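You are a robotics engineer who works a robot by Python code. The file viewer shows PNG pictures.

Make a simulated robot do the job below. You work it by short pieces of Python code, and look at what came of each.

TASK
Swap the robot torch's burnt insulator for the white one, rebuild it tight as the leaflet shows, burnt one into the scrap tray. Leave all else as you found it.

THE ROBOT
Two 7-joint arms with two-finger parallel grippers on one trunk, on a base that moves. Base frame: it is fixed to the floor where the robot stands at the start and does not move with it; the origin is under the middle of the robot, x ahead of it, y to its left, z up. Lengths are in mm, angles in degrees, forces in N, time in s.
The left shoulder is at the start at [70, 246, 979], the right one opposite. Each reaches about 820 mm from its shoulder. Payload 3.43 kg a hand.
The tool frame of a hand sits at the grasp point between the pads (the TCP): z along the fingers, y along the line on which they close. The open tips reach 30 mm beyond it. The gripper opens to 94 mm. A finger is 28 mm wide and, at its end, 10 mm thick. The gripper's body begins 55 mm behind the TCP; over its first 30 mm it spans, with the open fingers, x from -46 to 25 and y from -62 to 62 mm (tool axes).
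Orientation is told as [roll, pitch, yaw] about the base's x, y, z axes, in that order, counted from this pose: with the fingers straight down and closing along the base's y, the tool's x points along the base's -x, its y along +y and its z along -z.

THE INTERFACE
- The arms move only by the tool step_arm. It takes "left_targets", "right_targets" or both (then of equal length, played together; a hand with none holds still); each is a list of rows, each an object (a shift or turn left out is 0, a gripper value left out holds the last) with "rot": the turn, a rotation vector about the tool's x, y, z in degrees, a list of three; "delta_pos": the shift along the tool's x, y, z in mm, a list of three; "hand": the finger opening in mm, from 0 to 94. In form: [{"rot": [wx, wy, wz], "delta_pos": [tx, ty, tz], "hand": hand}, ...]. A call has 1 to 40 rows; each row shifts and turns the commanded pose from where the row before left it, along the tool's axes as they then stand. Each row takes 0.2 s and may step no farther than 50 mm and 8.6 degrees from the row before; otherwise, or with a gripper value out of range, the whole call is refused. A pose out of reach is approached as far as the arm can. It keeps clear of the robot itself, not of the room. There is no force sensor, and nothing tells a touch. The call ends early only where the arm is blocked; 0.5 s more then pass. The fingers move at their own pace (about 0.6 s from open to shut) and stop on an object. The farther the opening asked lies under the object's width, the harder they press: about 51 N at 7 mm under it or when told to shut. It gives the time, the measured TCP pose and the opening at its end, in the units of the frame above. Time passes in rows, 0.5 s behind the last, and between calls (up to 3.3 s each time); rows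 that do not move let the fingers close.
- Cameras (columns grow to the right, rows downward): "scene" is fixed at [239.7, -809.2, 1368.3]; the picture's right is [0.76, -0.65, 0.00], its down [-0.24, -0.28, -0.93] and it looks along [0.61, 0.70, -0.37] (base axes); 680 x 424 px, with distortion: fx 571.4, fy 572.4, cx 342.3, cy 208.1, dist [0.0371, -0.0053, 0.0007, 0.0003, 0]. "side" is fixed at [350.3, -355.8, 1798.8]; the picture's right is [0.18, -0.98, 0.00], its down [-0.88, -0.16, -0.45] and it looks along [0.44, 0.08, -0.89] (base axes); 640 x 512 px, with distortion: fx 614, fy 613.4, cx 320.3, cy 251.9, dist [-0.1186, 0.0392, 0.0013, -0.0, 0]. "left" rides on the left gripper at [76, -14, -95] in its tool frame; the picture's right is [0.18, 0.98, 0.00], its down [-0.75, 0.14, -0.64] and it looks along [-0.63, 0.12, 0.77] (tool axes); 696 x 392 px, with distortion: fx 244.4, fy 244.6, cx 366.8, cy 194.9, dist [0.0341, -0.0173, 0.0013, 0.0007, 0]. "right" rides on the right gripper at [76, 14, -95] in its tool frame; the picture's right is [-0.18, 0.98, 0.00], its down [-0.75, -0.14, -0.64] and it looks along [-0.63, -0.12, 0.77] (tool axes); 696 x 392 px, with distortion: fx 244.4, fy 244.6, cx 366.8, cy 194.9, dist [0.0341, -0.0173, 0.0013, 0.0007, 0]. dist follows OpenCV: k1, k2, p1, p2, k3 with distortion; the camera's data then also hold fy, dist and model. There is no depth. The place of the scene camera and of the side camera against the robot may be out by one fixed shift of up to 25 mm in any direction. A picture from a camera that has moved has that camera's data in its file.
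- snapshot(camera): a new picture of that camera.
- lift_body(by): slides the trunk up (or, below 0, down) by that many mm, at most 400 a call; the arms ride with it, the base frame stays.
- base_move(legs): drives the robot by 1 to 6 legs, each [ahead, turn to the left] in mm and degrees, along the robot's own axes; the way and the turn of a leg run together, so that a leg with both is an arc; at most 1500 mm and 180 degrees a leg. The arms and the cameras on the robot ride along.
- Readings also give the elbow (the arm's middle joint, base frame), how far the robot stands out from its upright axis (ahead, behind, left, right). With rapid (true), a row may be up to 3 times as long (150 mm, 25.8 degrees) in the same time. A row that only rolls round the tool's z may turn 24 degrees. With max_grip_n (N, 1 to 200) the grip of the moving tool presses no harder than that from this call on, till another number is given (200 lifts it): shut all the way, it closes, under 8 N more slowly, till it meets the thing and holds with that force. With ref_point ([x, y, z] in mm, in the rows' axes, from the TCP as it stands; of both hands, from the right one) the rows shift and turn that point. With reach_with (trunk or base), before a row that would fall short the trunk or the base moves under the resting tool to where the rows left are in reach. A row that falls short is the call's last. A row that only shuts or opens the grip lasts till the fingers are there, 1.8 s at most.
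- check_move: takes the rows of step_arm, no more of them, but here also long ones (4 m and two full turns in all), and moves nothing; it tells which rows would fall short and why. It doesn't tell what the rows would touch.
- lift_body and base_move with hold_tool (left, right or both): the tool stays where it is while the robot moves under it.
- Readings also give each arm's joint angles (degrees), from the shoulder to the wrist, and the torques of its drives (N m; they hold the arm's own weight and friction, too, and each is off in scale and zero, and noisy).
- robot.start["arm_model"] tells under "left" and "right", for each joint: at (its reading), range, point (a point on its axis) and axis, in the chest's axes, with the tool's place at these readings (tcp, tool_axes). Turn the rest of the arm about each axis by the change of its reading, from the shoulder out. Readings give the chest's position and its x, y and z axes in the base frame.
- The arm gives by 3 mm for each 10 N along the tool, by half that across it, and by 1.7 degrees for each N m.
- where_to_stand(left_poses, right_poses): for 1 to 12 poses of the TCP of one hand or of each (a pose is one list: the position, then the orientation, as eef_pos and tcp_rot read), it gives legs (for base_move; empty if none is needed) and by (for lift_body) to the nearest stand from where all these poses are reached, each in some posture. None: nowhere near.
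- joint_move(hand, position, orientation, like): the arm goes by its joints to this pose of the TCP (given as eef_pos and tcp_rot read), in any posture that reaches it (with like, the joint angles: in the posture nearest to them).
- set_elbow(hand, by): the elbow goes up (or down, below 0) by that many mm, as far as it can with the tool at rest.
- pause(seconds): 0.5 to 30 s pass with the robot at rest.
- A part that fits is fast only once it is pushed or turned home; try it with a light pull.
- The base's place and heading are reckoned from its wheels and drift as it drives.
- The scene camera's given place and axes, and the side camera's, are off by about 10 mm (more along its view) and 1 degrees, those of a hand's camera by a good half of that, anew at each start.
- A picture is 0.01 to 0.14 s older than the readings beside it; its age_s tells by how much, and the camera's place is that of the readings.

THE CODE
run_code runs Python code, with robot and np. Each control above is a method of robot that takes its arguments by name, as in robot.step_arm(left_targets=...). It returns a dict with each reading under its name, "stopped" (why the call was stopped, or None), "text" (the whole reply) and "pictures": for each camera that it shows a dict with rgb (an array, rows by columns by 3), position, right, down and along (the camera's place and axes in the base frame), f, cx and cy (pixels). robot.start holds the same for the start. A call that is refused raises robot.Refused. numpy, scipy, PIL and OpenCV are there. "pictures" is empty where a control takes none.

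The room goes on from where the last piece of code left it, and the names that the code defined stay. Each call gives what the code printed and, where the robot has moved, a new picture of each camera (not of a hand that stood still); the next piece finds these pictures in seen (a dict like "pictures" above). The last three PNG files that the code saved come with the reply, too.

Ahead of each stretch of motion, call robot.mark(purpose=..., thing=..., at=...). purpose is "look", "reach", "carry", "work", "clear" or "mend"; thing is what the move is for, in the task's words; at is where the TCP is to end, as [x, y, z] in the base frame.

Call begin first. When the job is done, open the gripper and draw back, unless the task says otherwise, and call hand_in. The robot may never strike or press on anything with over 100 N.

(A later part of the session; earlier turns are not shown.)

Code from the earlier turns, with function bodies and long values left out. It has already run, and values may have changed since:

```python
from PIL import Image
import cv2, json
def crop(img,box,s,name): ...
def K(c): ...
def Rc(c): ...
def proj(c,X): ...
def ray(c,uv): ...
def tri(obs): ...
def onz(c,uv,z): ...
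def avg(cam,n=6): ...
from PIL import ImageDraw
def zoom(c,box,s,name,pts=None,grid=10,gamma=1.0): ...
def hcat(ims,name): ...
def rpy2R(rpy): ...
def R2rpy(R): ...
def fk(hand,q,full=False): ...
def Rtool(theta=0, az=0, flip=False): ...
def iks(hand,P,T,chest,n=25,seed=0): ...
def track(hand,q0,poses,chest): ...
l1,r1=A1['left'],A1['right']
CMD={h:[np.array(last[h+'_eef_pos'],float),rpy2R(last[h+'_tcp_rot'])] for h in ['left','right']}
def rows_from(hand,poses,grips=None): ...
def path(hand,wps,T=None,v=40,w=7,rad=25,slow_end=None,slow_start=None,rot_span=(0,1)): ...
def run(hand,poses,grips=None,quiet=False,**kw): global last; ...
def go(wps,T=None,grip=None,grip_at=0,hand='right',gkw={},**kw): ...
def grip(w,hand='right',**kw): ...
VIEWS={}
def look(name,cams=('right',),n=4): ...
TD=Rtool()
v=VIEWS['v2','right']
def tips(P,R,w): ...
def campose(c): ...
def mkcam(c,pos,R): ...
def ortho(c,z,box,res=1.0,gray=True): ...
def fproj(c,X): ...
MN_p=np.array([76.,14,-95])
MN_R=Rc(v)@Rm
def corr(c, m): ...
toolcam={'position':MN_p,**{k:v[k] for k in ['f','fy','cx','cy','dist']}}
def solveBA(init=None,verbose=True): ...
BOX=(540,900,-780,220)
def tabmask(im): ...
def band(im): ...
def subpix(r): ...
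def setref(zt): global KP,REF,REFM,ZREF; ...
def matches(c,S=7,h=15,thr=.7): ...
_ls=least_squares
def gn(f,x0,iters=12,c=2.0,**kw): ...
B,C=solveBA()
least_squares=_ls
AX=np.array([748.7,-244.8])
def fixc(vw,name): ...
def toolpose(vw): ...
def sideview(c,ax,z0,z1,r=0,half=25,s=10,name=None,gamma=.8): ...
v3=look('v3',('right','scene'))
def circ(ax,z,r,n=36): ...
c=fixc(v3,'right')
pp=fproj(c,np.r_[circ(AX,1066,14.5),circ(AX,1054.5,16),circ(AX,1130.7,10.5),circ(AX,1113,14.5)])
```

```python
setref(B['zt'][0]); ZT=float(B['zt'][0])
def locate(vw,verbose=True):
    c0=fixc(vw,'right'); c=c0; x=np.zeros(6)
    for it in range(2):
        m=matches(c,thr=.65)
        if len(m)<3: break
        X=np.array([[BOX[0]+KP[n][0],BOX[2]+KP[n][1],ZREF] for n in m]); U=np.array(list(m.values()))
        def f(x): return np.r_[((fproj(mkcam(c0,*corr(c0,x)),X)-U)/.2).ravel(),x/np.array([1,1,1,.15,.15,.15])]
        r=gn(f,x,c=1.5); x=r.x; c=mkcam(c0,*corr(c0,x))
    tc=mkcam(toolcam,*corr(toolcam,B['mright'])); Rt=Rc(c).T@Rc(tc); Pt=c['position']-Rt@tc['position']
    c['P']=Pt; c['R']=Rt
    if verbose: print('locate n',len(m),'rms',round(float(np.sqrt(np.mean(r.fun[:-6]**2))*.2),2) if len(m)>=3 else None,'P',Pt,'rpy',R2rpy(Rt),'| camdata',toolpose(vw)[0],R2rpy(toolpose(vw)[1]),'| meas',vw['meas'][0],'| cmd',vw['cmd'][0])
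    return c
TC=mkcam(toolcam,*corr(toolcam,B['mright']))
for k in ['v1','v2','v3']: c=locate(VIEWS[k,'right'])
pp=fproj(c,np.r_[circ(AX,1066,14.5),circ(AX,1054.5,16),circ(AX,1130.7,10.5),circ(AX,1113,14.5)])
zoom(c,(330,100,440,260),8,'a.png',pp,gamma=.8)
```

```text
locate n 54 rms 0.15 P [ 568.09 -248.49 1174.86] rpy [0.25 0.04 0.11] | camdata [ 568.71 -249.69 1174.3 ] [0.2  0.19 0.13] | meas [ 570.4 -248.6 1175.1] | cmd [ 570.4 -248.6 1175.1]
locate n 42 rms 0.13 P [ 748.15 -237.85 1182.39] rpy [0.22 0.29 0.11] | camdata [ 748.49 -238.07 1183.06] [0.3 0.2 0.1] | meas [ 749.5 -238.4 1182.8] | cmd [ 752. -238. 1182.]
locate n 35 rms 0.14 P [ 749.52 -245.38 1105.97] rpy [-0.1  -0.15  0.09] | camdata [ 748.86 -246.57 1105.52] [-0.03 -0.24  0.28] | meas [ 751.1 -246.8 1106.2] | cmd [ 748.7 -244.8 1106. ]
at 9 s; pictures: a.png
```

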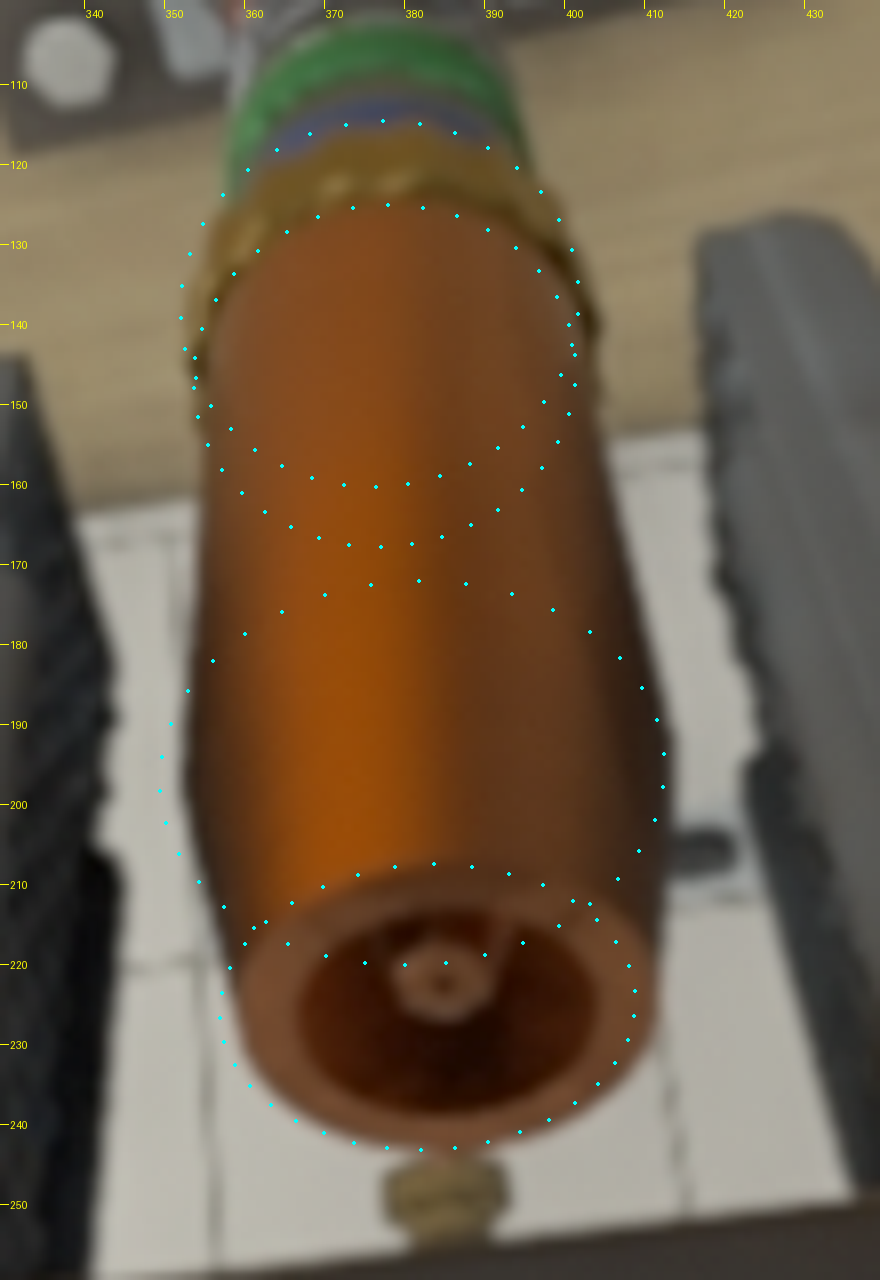

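```python
from scipy.ndimage import map_coordinates
def tcam(vw):  # camera in an upright frame on the TCP (base axes for the top-down pose)
    R=vw['cmd'][1]; c=mkcam(vw,R@TC['position'],Rc(TC)@R.T); return c
def edgepts(c,ctr,r,arc=(0,360),S=2.5,n=48,ch=None):
    a=np.radians(np.linspace(arc[0],arc[1],n)); e=np.c_[np.cos(a),np.sin(a),0*a]
    p=fproj(c,ctr+r*e); tg=fproj(c,ctr+r*np.c_[np.cos(a+.01),np.sin(a+.01),0*a])-p; nn=np.c_[tg[:,1],-tg[:,0]]; nn/=np.linalg.norm(nn,axis=1)[:,None]
    nn*=np.sign(np.sum(nn*(fproj(c,ctr+(r+.1)*e)-p),1))[:,None]
    t=np.arange(-S-.5,S+.51,.1); Q=p[:,None,:]+t[None,:,None]*nn[:,None,:]
    img=c['rgb'].astype(float); I=np.stack([map_coordinates(img[...,k],[Q[...,1],Q[...,0]],order=3) for k in range(3)],-1)
    D=I[:,10:]-I[:,:-10]; G=np.linalg.norm(D,axis=2) if ch is None else D@np.array(ch,float); tt=t[5:-5]
    j=G.argmax(1); ok=(j>0)&(j<len(tt)-1)
    return (p+tt[j][:,None]*nn)[ok],G.max(1)[ok]
def fitcirc(c,ctr,r,arcs=((0,360),),free='xyr',S=2.5,ch=None,iters=3):
    ctr=np.array(ctr,float); par=np.r_[ctr,r]; fi=['xyzr'.index(k) for k in free]
    for it in range(iters):
        E=np.concatenate([edgepts(c,par[:3],par[3],a,S,ch=ch)[0] for a in arcs]); D=ray(c,E)
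        def f(x):
            q=par.copy(); q[fi]=x; X=c['position']+D*((q[2]-c['position'][2])/D[:,2])[:,None]
            return (np.linalg.norm(X[:,:2]-q[:2],axis=1)-q[3])/.15
        o=gn(f,par[fi],c=1.); par[fi]=o.x
    return par,float(np.median(np.abs(o.fun))*.15),E
t3=tcam(v3)
a=fitcirc(t3,(-.8,1.5,24.7),7.7); print(a[:2])
b=fitcirc(t3,(-.8,1.5,-40),14.3,arcs=((110,250),),free='xy'); print(b[:2])
zoom(t3,(330,100,440,260),8,'a.png',np.r_[a[2],b[2]],gamma=.8)
```

```text
(array([-0.43,  1.51, 24.7 ,  7.6 ]), 0.04373989700693182)
(array([ -2.16,   1.07, -40.  ,  14.3 ]), 0.2916304628129769)
at 9 s; pictures: a.png
```

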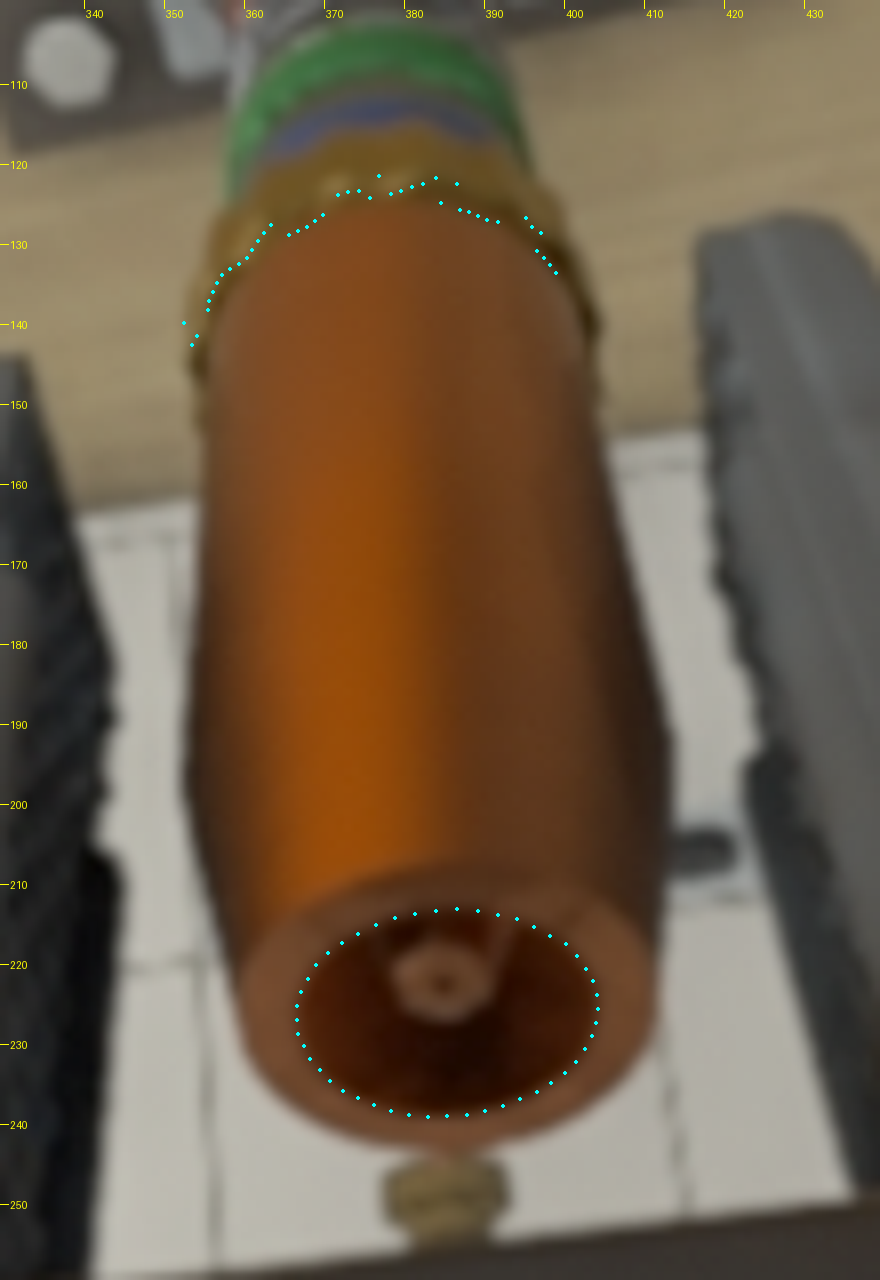

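```python
run('right',[(np.array([748.3,-243.3,1106]),TD),(np.array([748.3,-243.3,1106]),TD)],[36,0])
v4=look('v4'); c=locate(v4); print(fitcirc(tcam(v4),(0,0,24.7),7.6)[:2])
robot.mark(purpose='work',thing='torch nozzle',at=[748.3,-243.3,1114])
go([(748.3,-243.3,1114)],v=3)
v5=look('v5',('right','scene')); c=locate(v5); print(fitcirc(tcam(v5),(0,0,24.7),7.6)[:2])
hcat([zoom(v4,(310,70,460,260),5,None,gamma=.8),zoom(v5,(310,70,460,260),5,None,gamma=.8)],'a.png')
zoom(VIEWS['v5','scene'],(310,130,390,280),8,'b.png')
```

```text
t=9.9 n=2 cmd [ 748.3 -243.3 1106. ] err [ 2.  -1.3 -0.3] rot [-0.2 -0.1  0.1] w 28.4 q [ 117.   49.   73.   94.  -35. -114.   80.] chest z 1179.2 tau [13.99, -2.54, 7.98, -2.03, 0.06, -0.16, -0.02]
locate n 36 rms 0.17 P [ 749.29 -244.51 1105.43] rpy [-0.03 -0.12  0.1 ] | camdata [ 749.15 -245.39 1105.43] [-0.06 -0.24  0.23] | meas [ 750.3 -244.6 1105.7] | cmd [ 748.3 -243.3 1106. ]
(array([ 0.62,  0.19, 24.7 ,  7.64]), 0.0598793283094774)
t=11.1 n=3 cmd [ 748.3 -243.3 1114. ] err [ 3.  -1.2 -6.3] rot [-0.3  0.2  0.1] w 28.4 q [ 118.   49.   73.   94.  -34. -114.   80.] chest z 1179.4 tau [20.39, -2.84, 13.23, -3.87, -0.17, 0.01, 0.01]
locate n 36 rms 0.16 P [ 749.68 -244.21 1107.3 ] rpy [-0.12  0.29  0.08] | camdata [ 749.24 -245.08 1107.7 ] [-0.12  0.25  0.24] | meas [ 751.3 -244.5 1107.7] | cmd [ 748.3 -243.3 1114. ]
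(array([ 0.54,  0.27, 24.7 ,  7.66]), 0.05568504412864517)
at 11 s; pictures: scene, right, side, a.png, b.png
```

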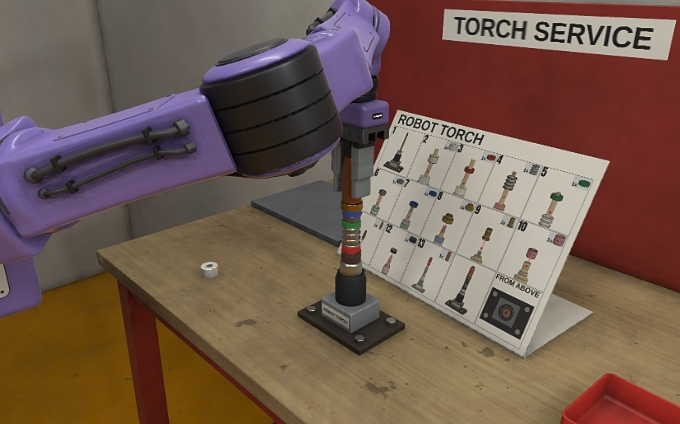

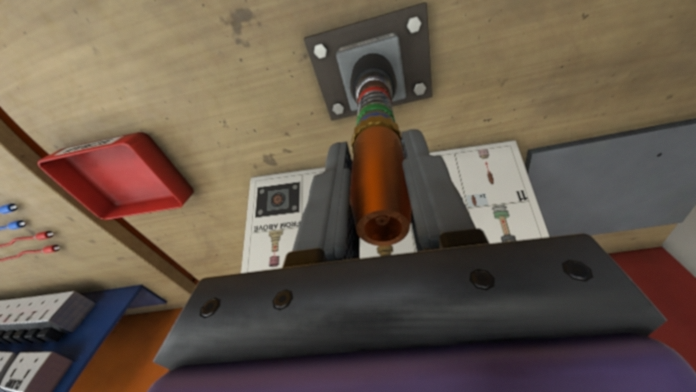

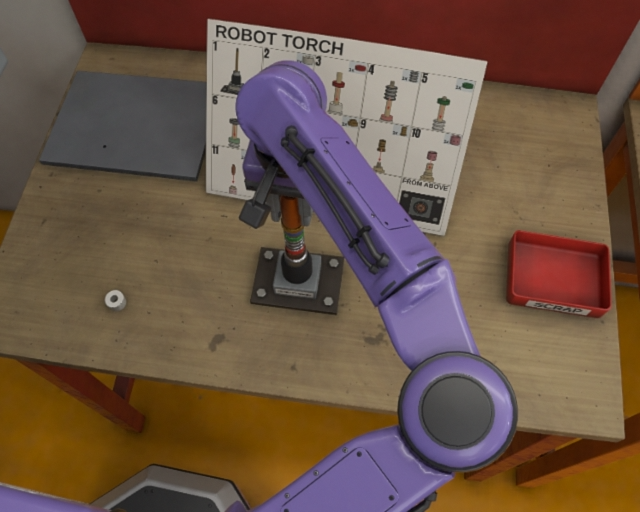

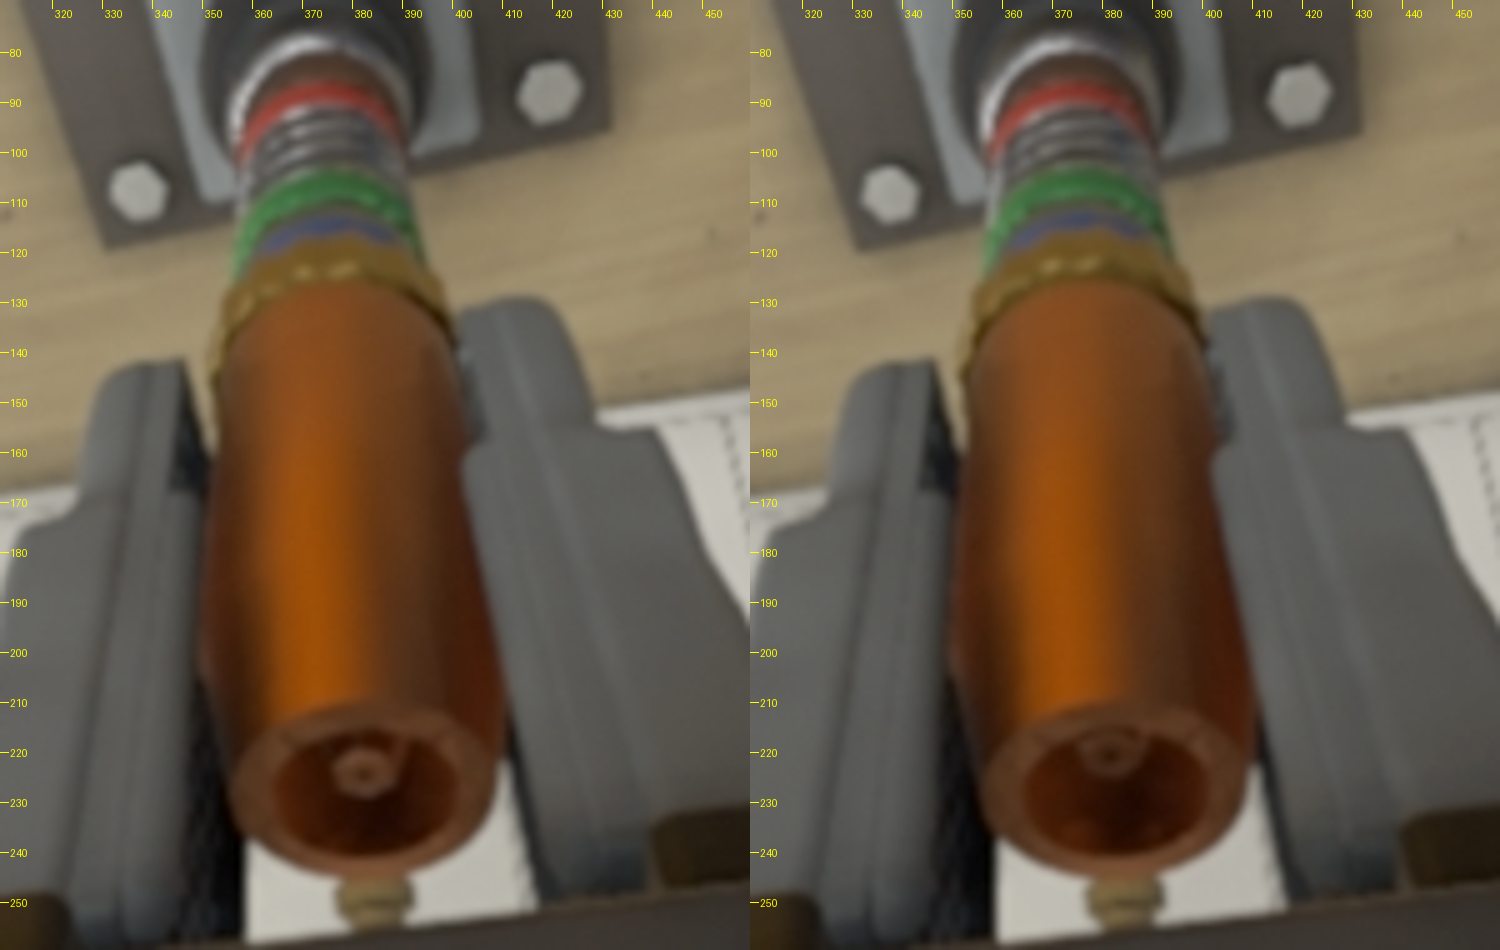

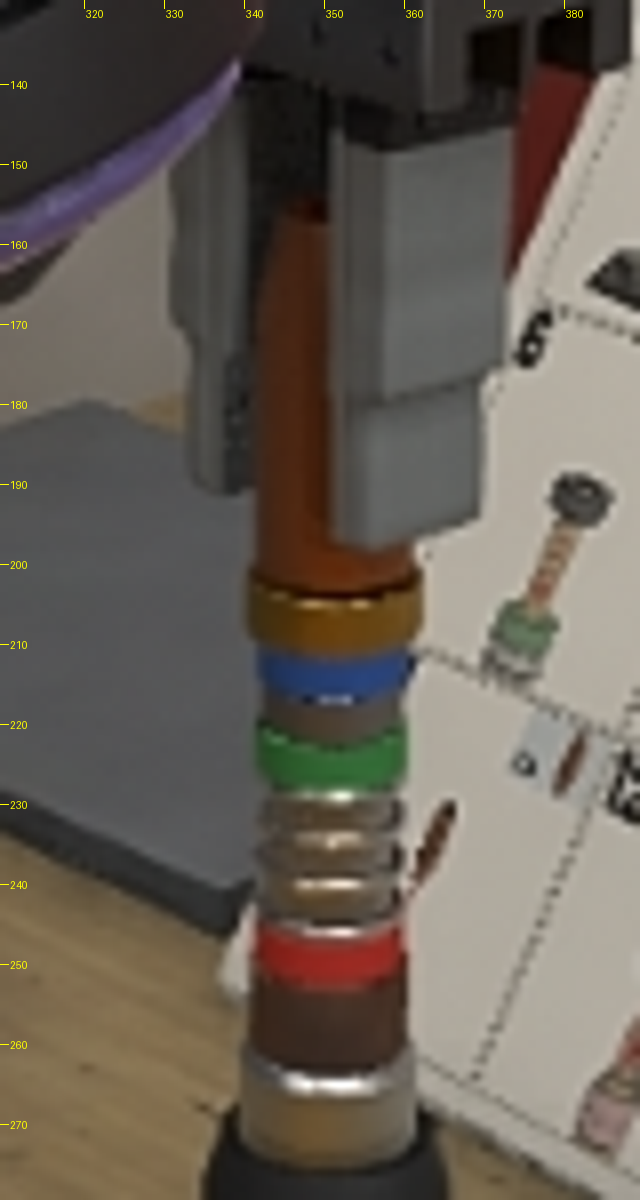

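```python
robot.mark(purpose='work',thing='torch nozzle',at=[748.3,-243.3,1123])
go([(748.3,-243.3,1123)],v=3)
v6=look('v6',('right','scene')); c=locate(v6); print(fitcirc(tcam(v6),(0,0,24.7),7.6)[:2])
hcat([zoom(v6,(310,70,460,260),6,None,gamma=.8),zoom(VIEWS['v6','scene'],(310,130,390,280),8,None)],'a.png')
```

```text
t=12.2 n=3 cmd [ 748.3 -243.3 1123. ] err [ 1.7  0.2 -0.4] rot [-0.1 -0.2  0.1] w 28.4 q [ 120.   48.   73.   93.  -32. -116.   81.] chest z 1179.4 tau [14.73, -2.66, 8.37, -2.28, 0.02, -0.18, -0.01]
locate n 37 rms 0.12 P [ 749.79 -243.69 1122.54] rpy [-0.03 -0.15  0.11] | camdata [ 748.55 -244.86 1122.56] [-0.1  -0.18  0.23] | meas [ 750.  -243.1 1122.6] | cmd [ 748.3 -243.3 1123. ]
(array([ 0.57,  0.27, 24.7 ,  7.66]), 0.04938107366523248)
at 12 s; pictures: scene, right, side, a.png
```

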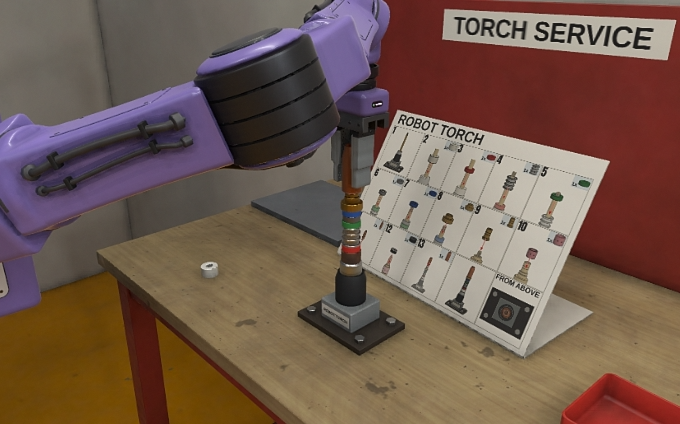

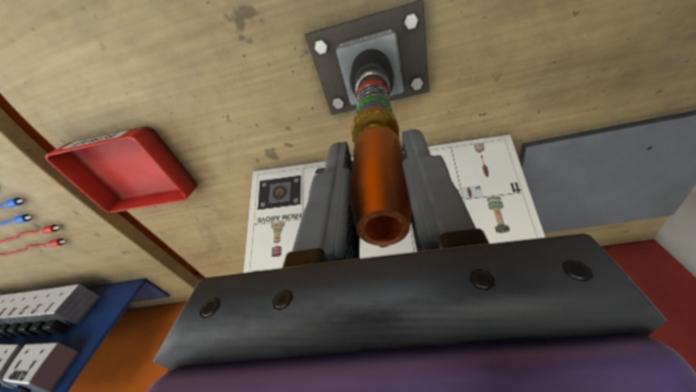

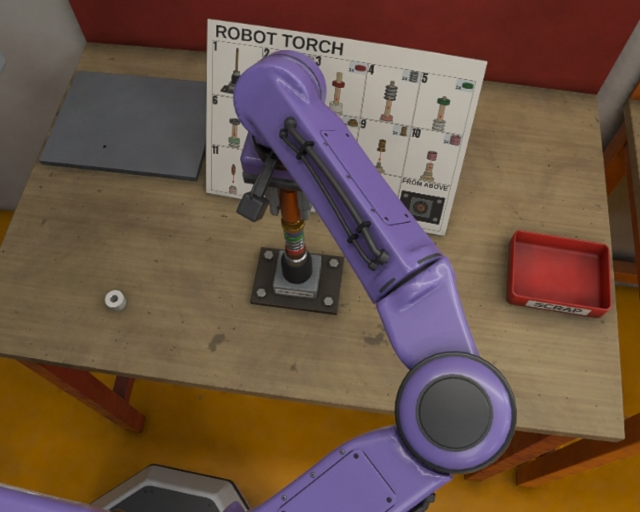

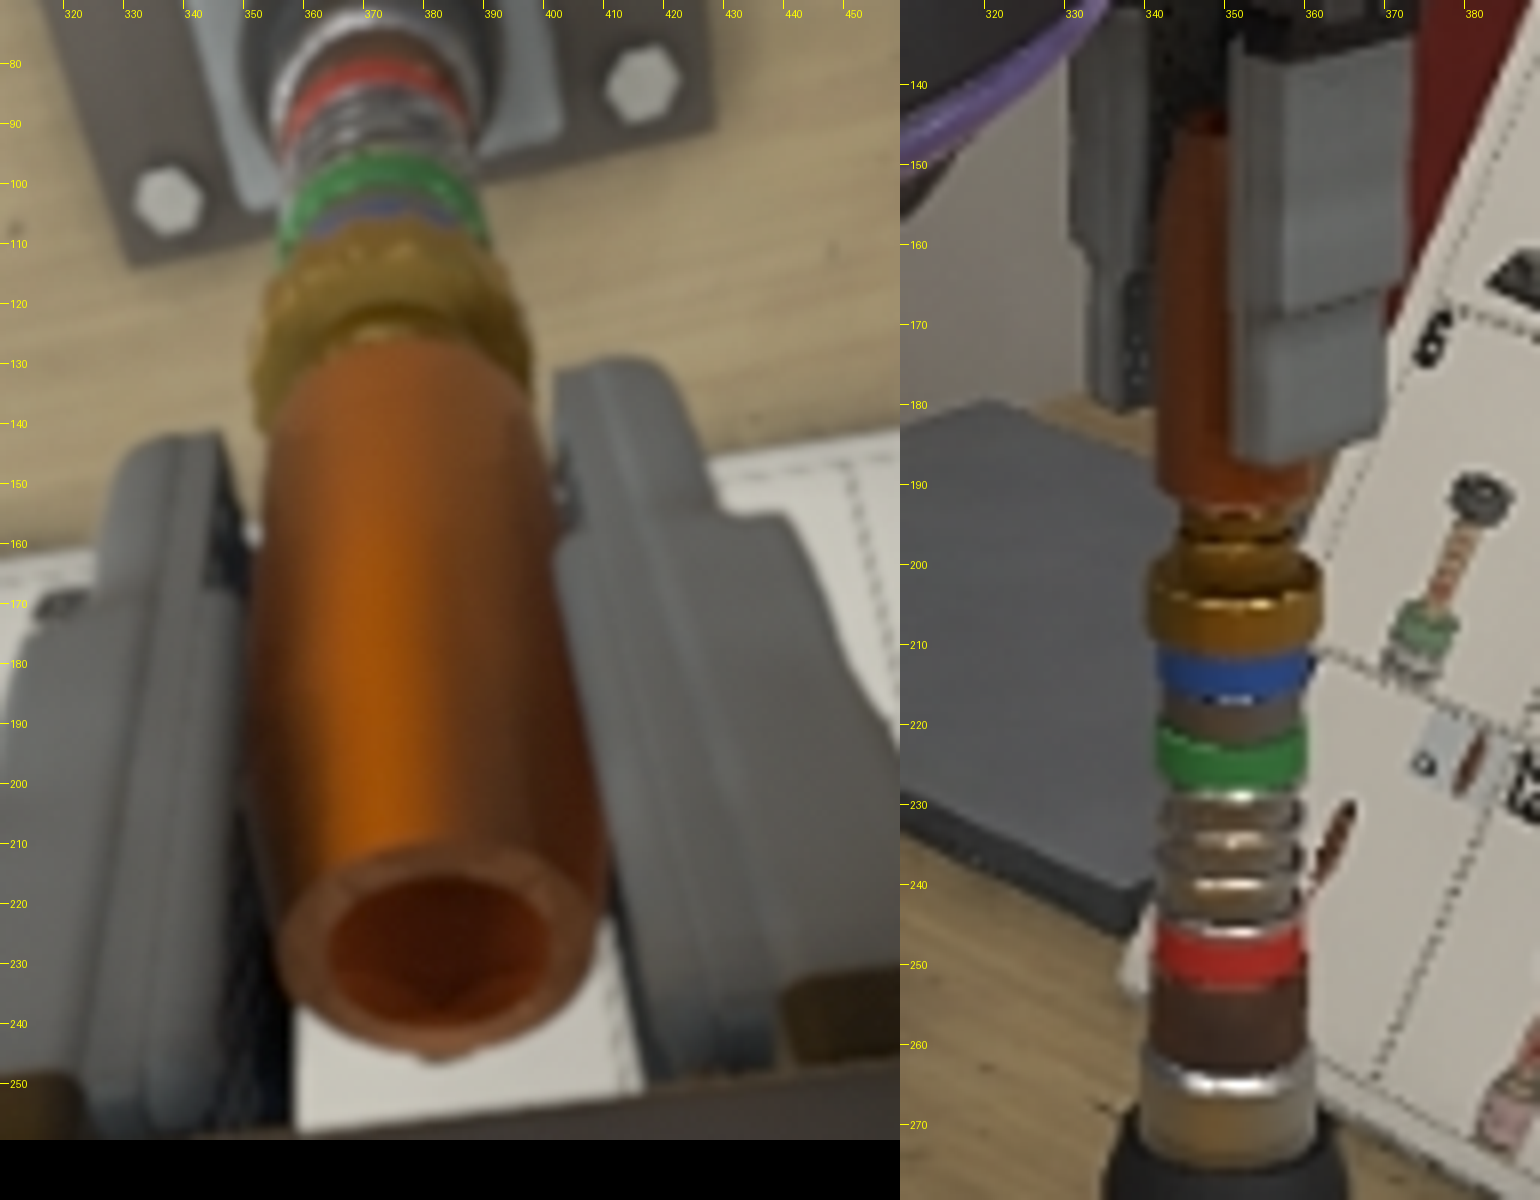

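```python
SPOT={'nozzle':(700,-450)}
robot.mark(purpose='carry',thing='torch nozzle',at=[700,-450,899])
go([(748.3,-243.3,1198),(715,-380,1180),(700,-450,1040),(700,-450,904)],rad=[20,80,80],slow_start=(55,16),slow_end=(15,10),v=45)
v7=look('v7',('right','scene','side')); c=locate(v7); print(fitcirc(tcam(v7),(0,0,24.7),7.6)[:2])
hcat([sideview(fixc(VIEWS['v7','scene'],'scene'),AX,1040,1140,0,s=12),sideview(fixc(VIEWS['v7','scene'],'scene'),AX,1040,1140,10,s=12)],'a.png')
```

```text
t=16.2 n=17 cmd [ 700. -450.  904.] err [ 4.1 -1.1  2.2] rot [-0.2 -0.2  0.1] w 28.4 q [101.  77.  64.  96. -63. -89.  44.] chest z 1178.8 tau [10.35, -2.35, 8.47, -0.05, -0.07, -0.08, -0.05]
locate n 9 rms 0.2 P [ 702.01 -451.51  904.84] rpy [-0.08 -0.2   0.12] | camdata [ 701.69 -450.85  903.89] [-0.05 -0.21  0.18] | meas [ 704.1 -451.1  906.2] | cmd [ 700. -450.  904.]
(array([ 0.61,  0.3 , 24.7 ,  7.71]), 0.04502960504026987)
at 16 s; pictures: scene, right, side, a.png
```

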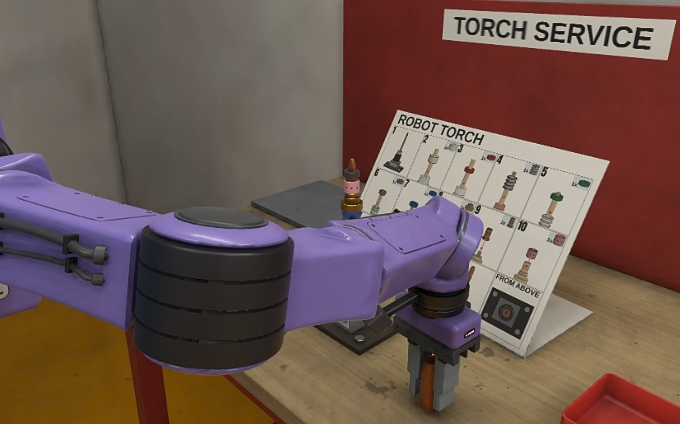

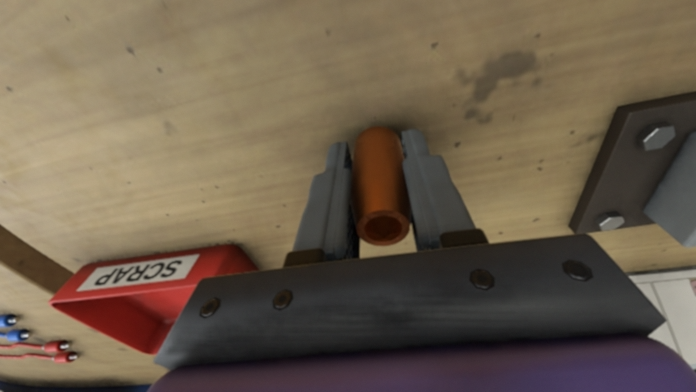

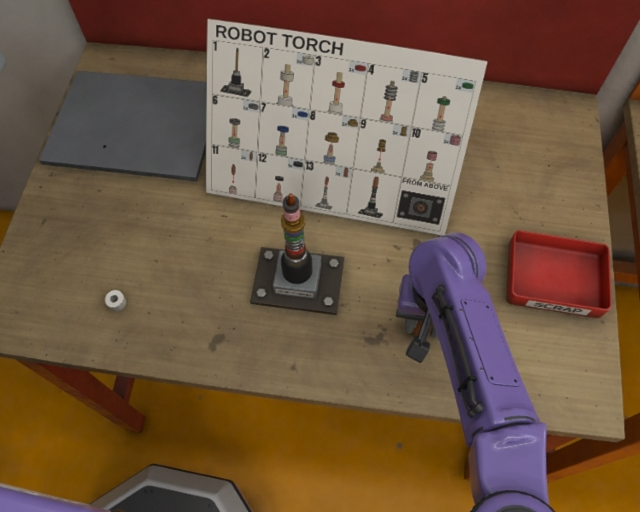

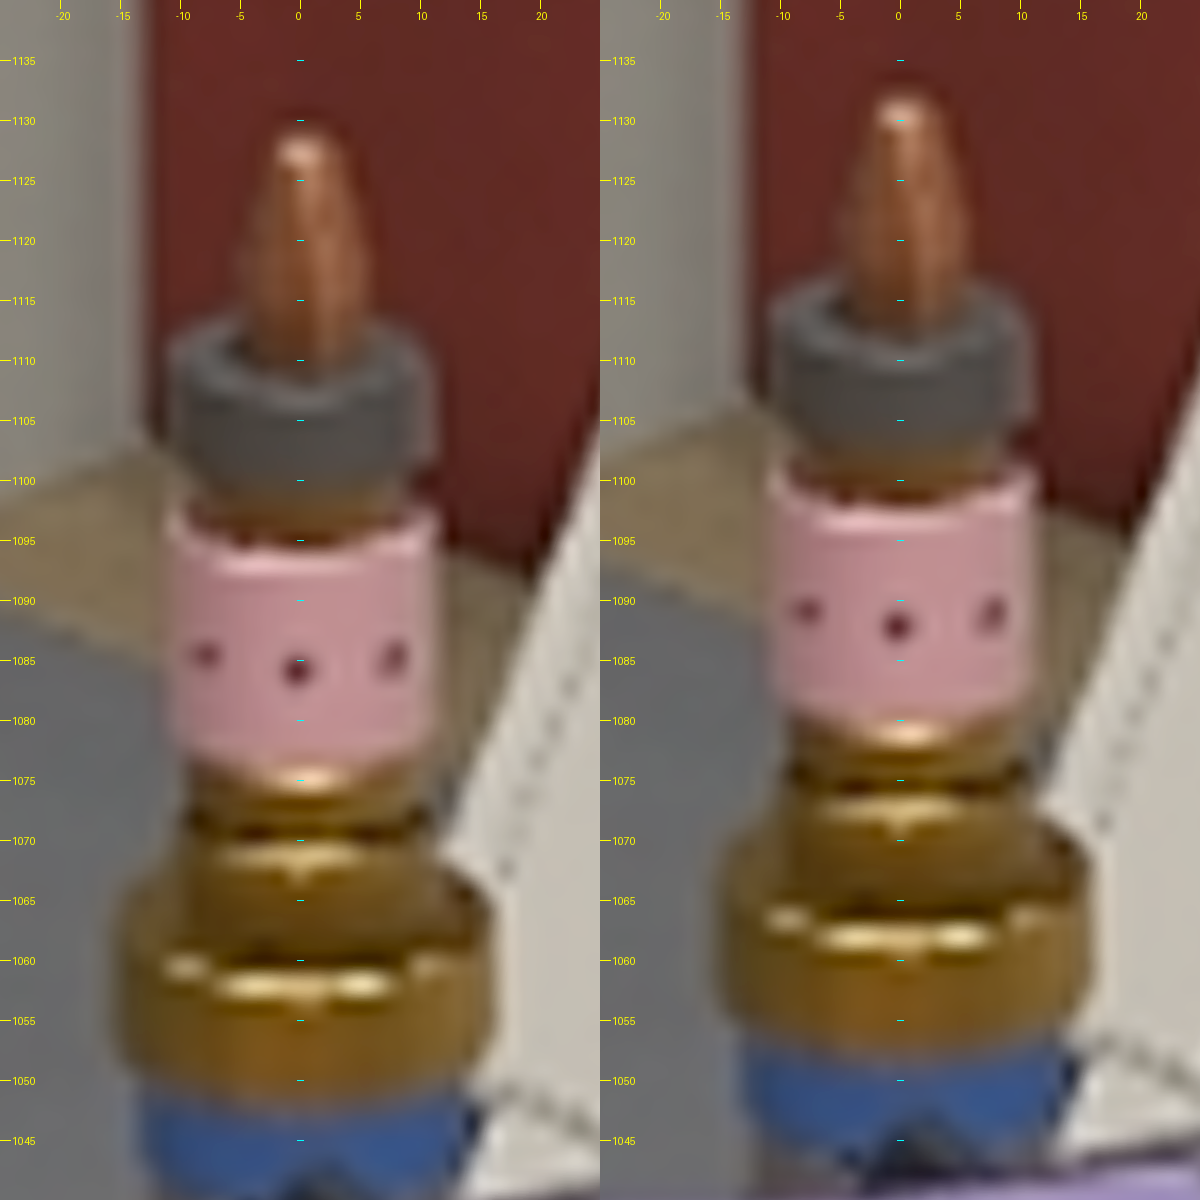

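```python
go([(700,-450,897.6)],v=4)
v8=look('noz_down'); c=locate(v8); print(fitcirc(tcam(v8),(0,0,24.7),7.6)[:2])
robot.mark(purpose='clear',thing='torch nozzle',at=[700,-450,897.6])
grip(42)
v9=look('noz_rel'); c=locate(v9); print(fitcirc(tcam(v9),(0,0,24.7),7.6)[:2])
hcat([zoom(v8,(310,100,460,260),5,None,gamma=.8),zoom(v9,(310,100,460,260),5,None,gamma=.8)],'a.png')
```

```text
t=16.9 n=2 cmd [ 700.  -450.   897.6] err [ 2.5 -1.3  2.9] rot [-0.1 -0.3  0.1] w 28.4 q [101.  77.  64.  96. -64. -88.  44.] chest z 1178.5 tau [8.93, -1.36, 7.2, 0.25, 0.08, -0.07, -0.04]
locate n 9 rms 0.19 P [ 701.76 -451.38  900.24] rpy [-0.03 -0.27  0.11] | camdata [ 702.06 -451.32  900.39] [-0.03 -0.36  0.25] | meas [ 702.5 -451.3  900.5] | cmd [ 700.  -450.   897.6]
(array([ 0.62,  0.29, 24.7 ,  7.71]), 0.04799294784343733)
t=17.4 n=1 cmd [ 700.  -450.   897.6] err [ 3.3 -1.6  0.5] rot [-0.1 -0.3  0.1] w 42.2 q [100.  77.  64.  96. -64. -88.  44.] chest z 1177.9 tau [10.24, -1.94, 8.29, -0.01, -0.06, -0.1, -0.02]
locate n 7 rms 0.2 P [ 701.96 -451.44  897.54] rpy [-0.06 -0.21  0.04] | camdata [ 702.13 -451.32  898.73] [-0.01 -0.25  0.07] | meas [ 703.3 -451.6  898.1] | cmd [ 700.  -450.   897.6]
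(array([-0.32,  0.53, 24.7 ,  7.6 ]), 0.38585024836784143)
at 17 s; pictures: scene, right, side, a.png
```

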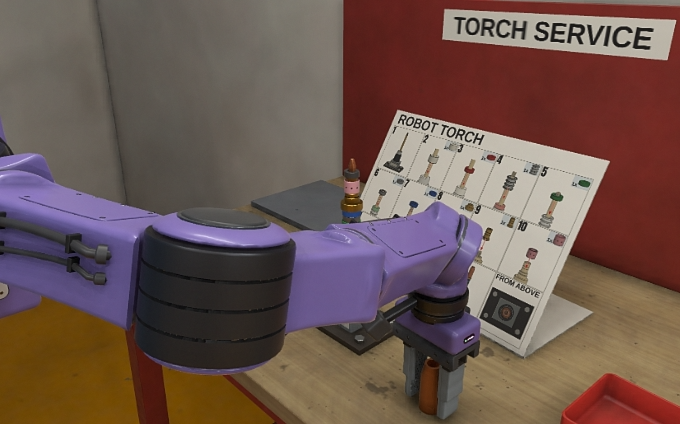

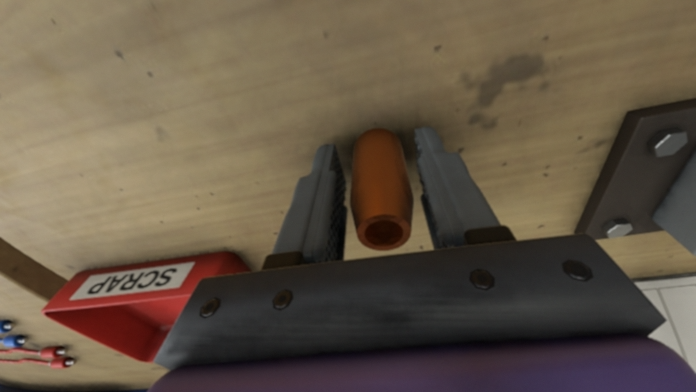

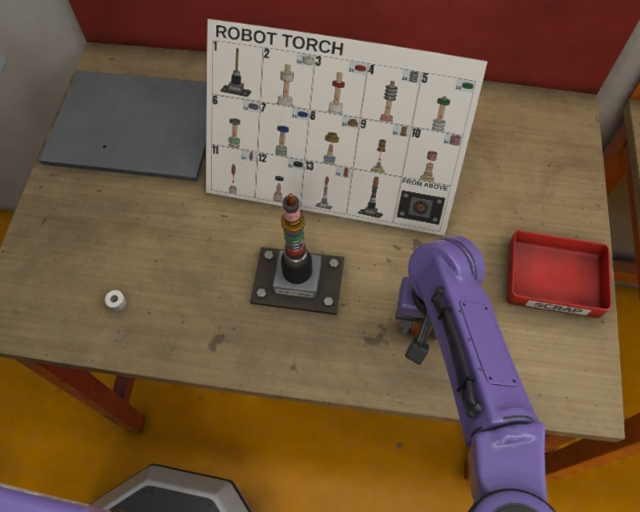

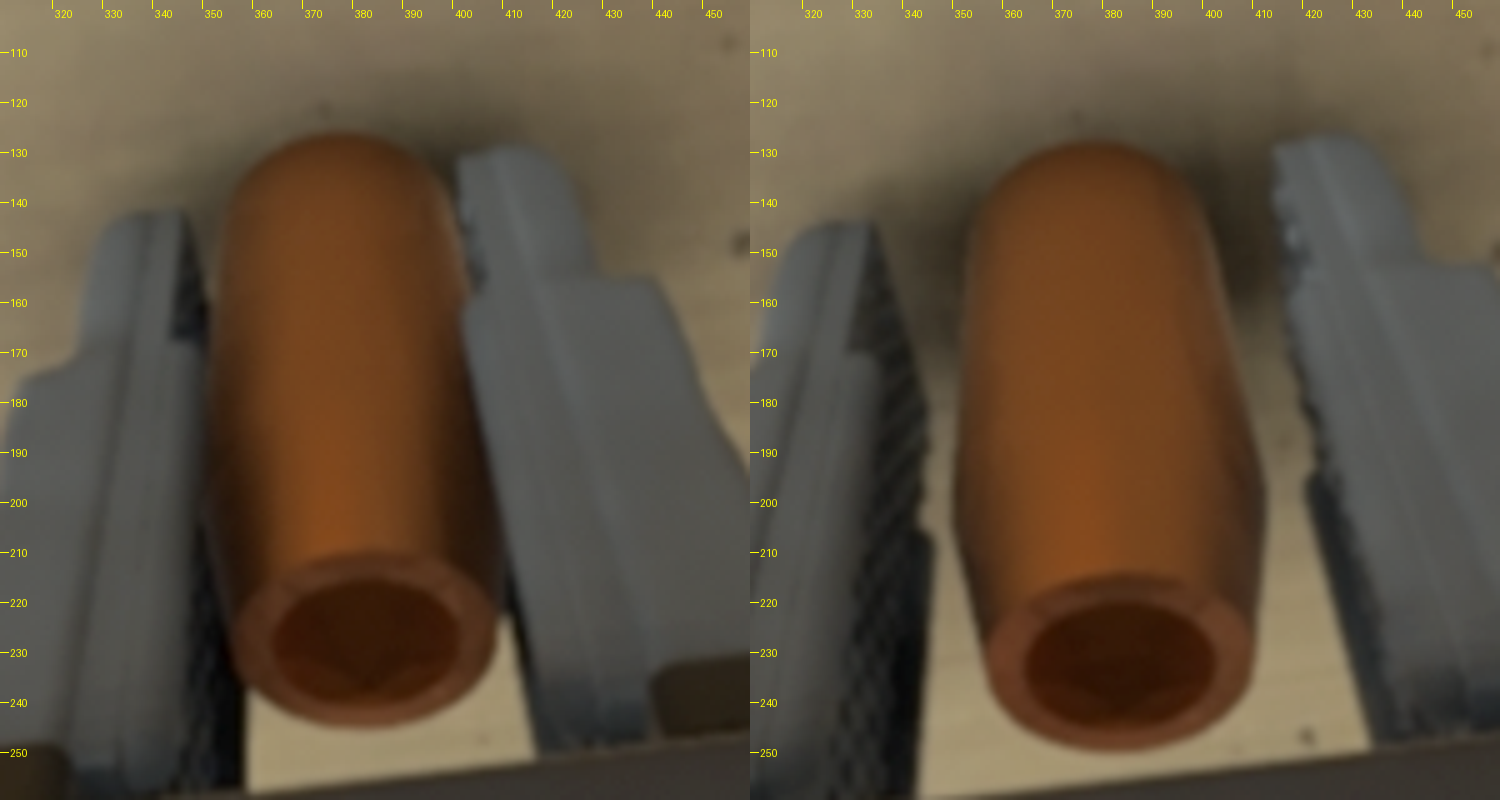

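```python
SPOT['nozzle']=(700,-450,899.7)
CX,CY=748.3,-243.3
robot.mark(purpose='reach',thing='black ring',at=[CX,CY,1134])
go([(700,-450,1010),(720,-350,1185),(CX,CY,1185),(CX,CY,1134)],rad=[50,60,25],v=45,grip=36,grip_at=.5,slow_end=(20,14))
v=look('blk_open',('right','scene')); c=locate(v)
pp=fproj(c,np.r_[circ((749.2,-244.1),1111,11),circ((749.2,-244.1),1102,11),circ((749.2,-244.1),1128,2.8,12)])
hcat([zoom(v,(320,90,440,220),8,None,pp,gamma=.8),zoom(VIEWS['blk_open','scene'],(320,140,385,230),12,None)],'a.png')
```

```text
t=20.9 n=14 cmd [ 748.3 -243.3 1134. ] err [ 0.7 -0.3  0. ] rot [-0.3 -0.3 -0.1] w 36.5 q [ 120.   48.   74.   92.  -31. -118.   82.] chest z 1178.4 tau [13.43, -1.75, 8.37, -1.84, -0.06, -0.21, 0.03]
locate n 38 rms 0.21 P [ 748.86 -243.37 1132.75] rpy [-0.24 -0.26 -0.05] | camdata [ 748.77 -243.86 1132.79] [-0.23 -0.4   0.02] | meas [ 749.  -243.6 1134. ] | cmd [ 748.3 -243.3 1134. ]
at 21 s; pictures: scene, right, side, a.png
```

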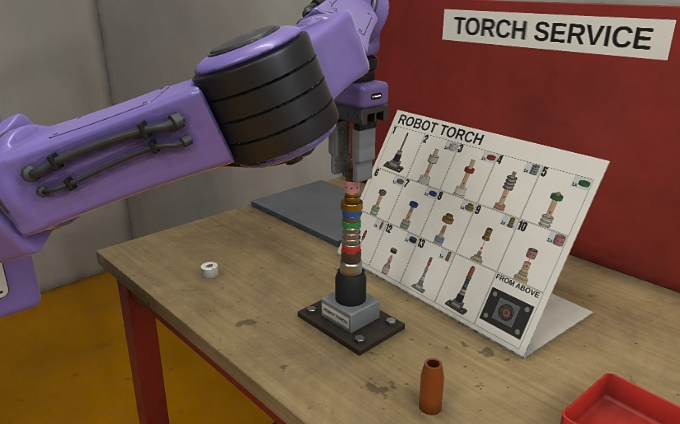

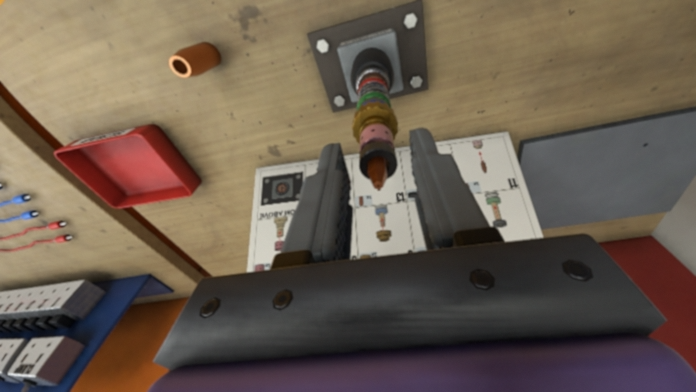

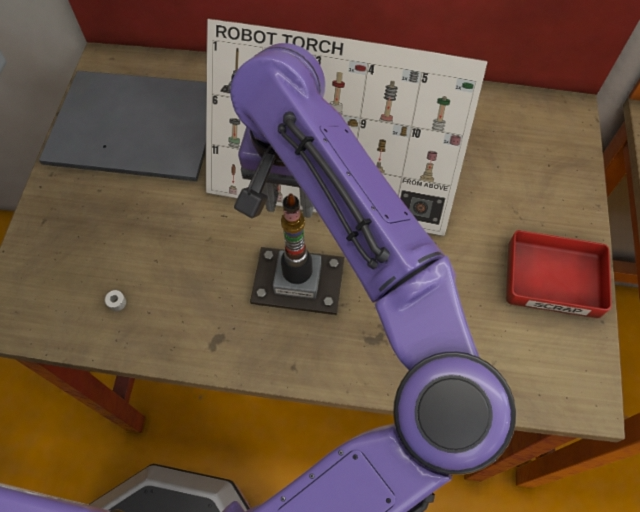

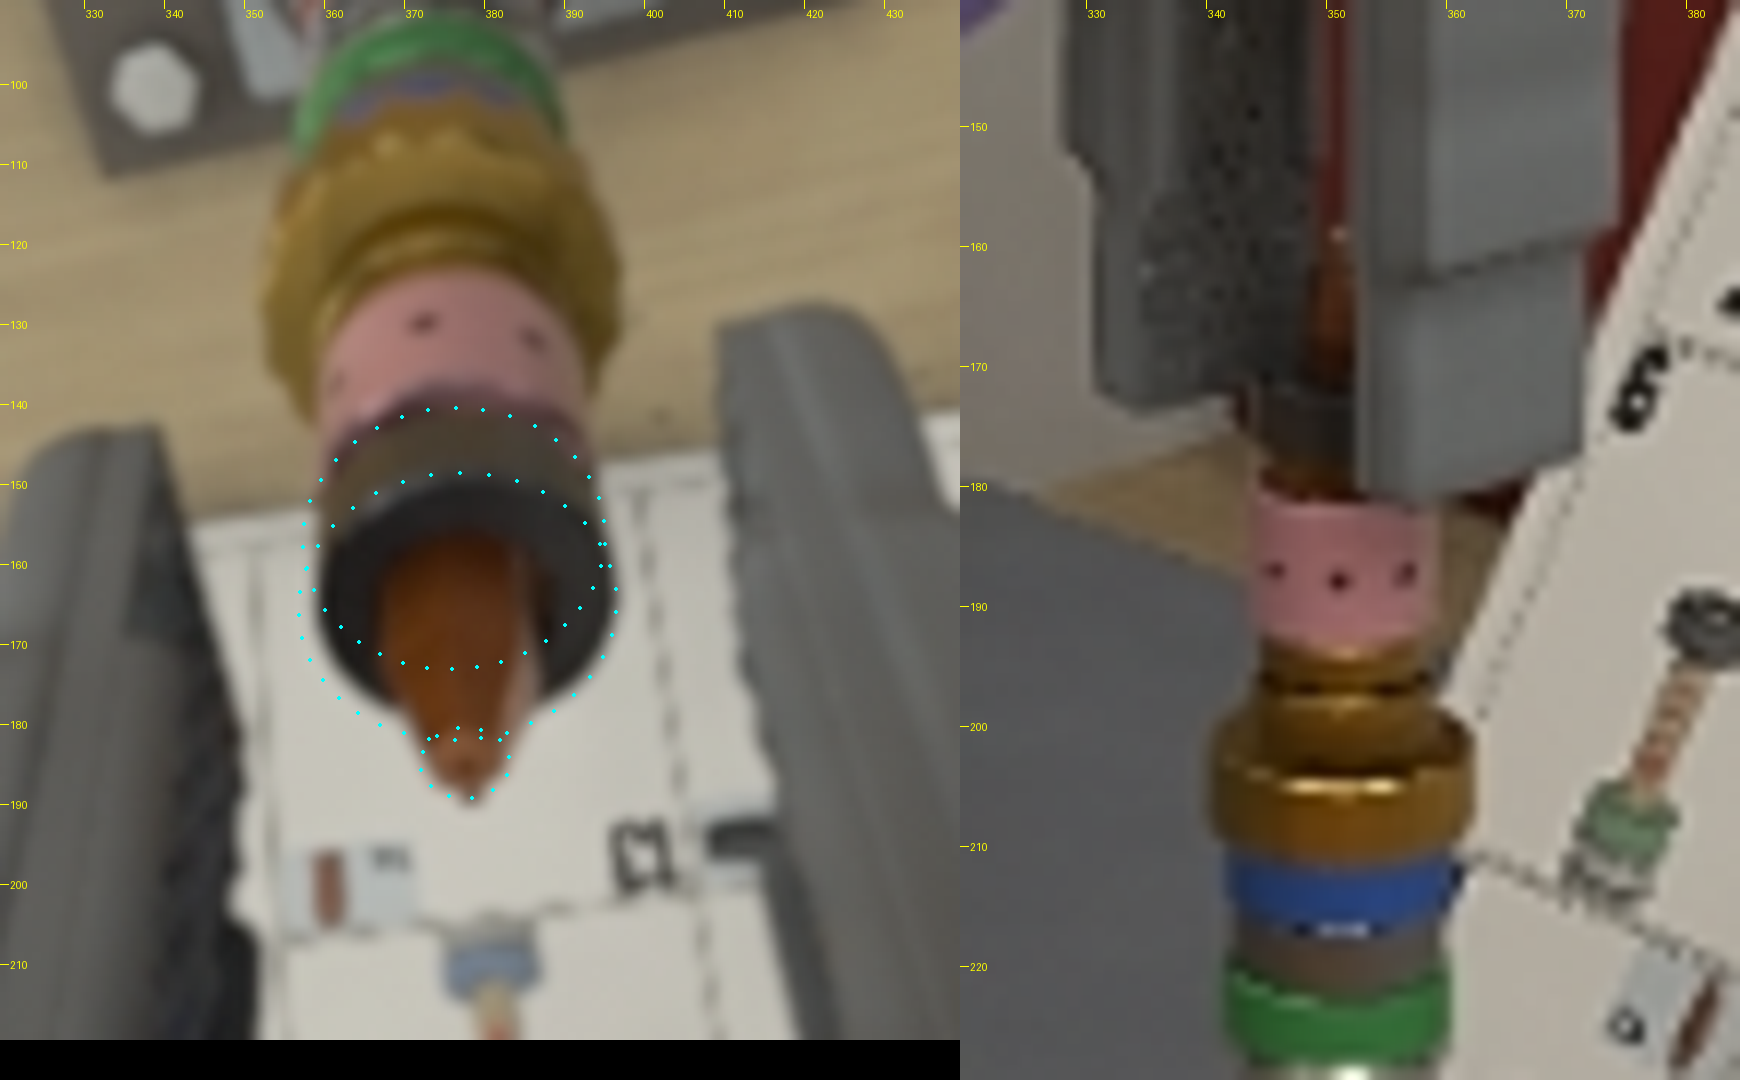

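```python
run('right',[(np.array([CX,CY-.3,1135]),TD),(np.array([CX,CY-.3,1135]),TD)],[28,0],max_grip_n=25)
v=look('blk_grip',('right','scene')); c=locate(v)
robot.mark(purpose='work',thing='black ring',at=[CX,CY,1143])
go([(CX,CY-.3,1143)],v=4)
w=look('blk_up8',('right','scene')); c=locate(w)
hcat([zoom(v,(330,110,430,210),7,None,gamma=.7),zoom(w,(330,110,430,210),7,None,gamma=.7),zoom(VIEWS['blk_up8','scene'],(325,140,380,210),10,None)],'a.png')
```

```text
t=21.9 n=2 cmd [ 748.3 -243.6 1135. ] err [ 2.3 -1.1 -1.3] rot [-0.3 -0.3 -0. ] w 20.7 q [ 120.   48.   74.   92.  -31. -118.   82.] chest z 1178.4 tau [13.71, -1.8, 8.02, -1.9, -0.01, -0.13, -0.02]
locate n 38 rms 0.19 P [ 749.07 -243.66 1134.34] rpy [-0.24 -0.27 -0.04] | camdata [ 748.71 -243.88 1134.21] [-0.14 -0.35  0.11] | meas [ 750.6 -244.7 1133.7] | cmd [ 748.3 -243.6 1135. ]
t=22.8 n=2 cmd [ 748.3 -243.6 1143. ] err [ 1.2 -1.  -0.5] rot [-0.4 -0.4 -0. ] w 21.4 q [ 121.   48.   74.   91.  -29. -119.   82.] chest z 1178.4 tau [14.27, -2.64, 7.73, -2.47, 0.08, -0.23, 0.0]
locate n 38 rms 0.14 P [ 749.05 -243.77 1142.17] rpy [-0.22 -0.29  0.02] | camdata [ 749.57 -244.48 1143.  ] [-0.28 -0.4   0.06] | meas [ 749.5 -244.6 1142.5] | cmd [ 748.3 -243.6 1143. ]
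at 23 s; pictures: scene, right, side, a.png
```

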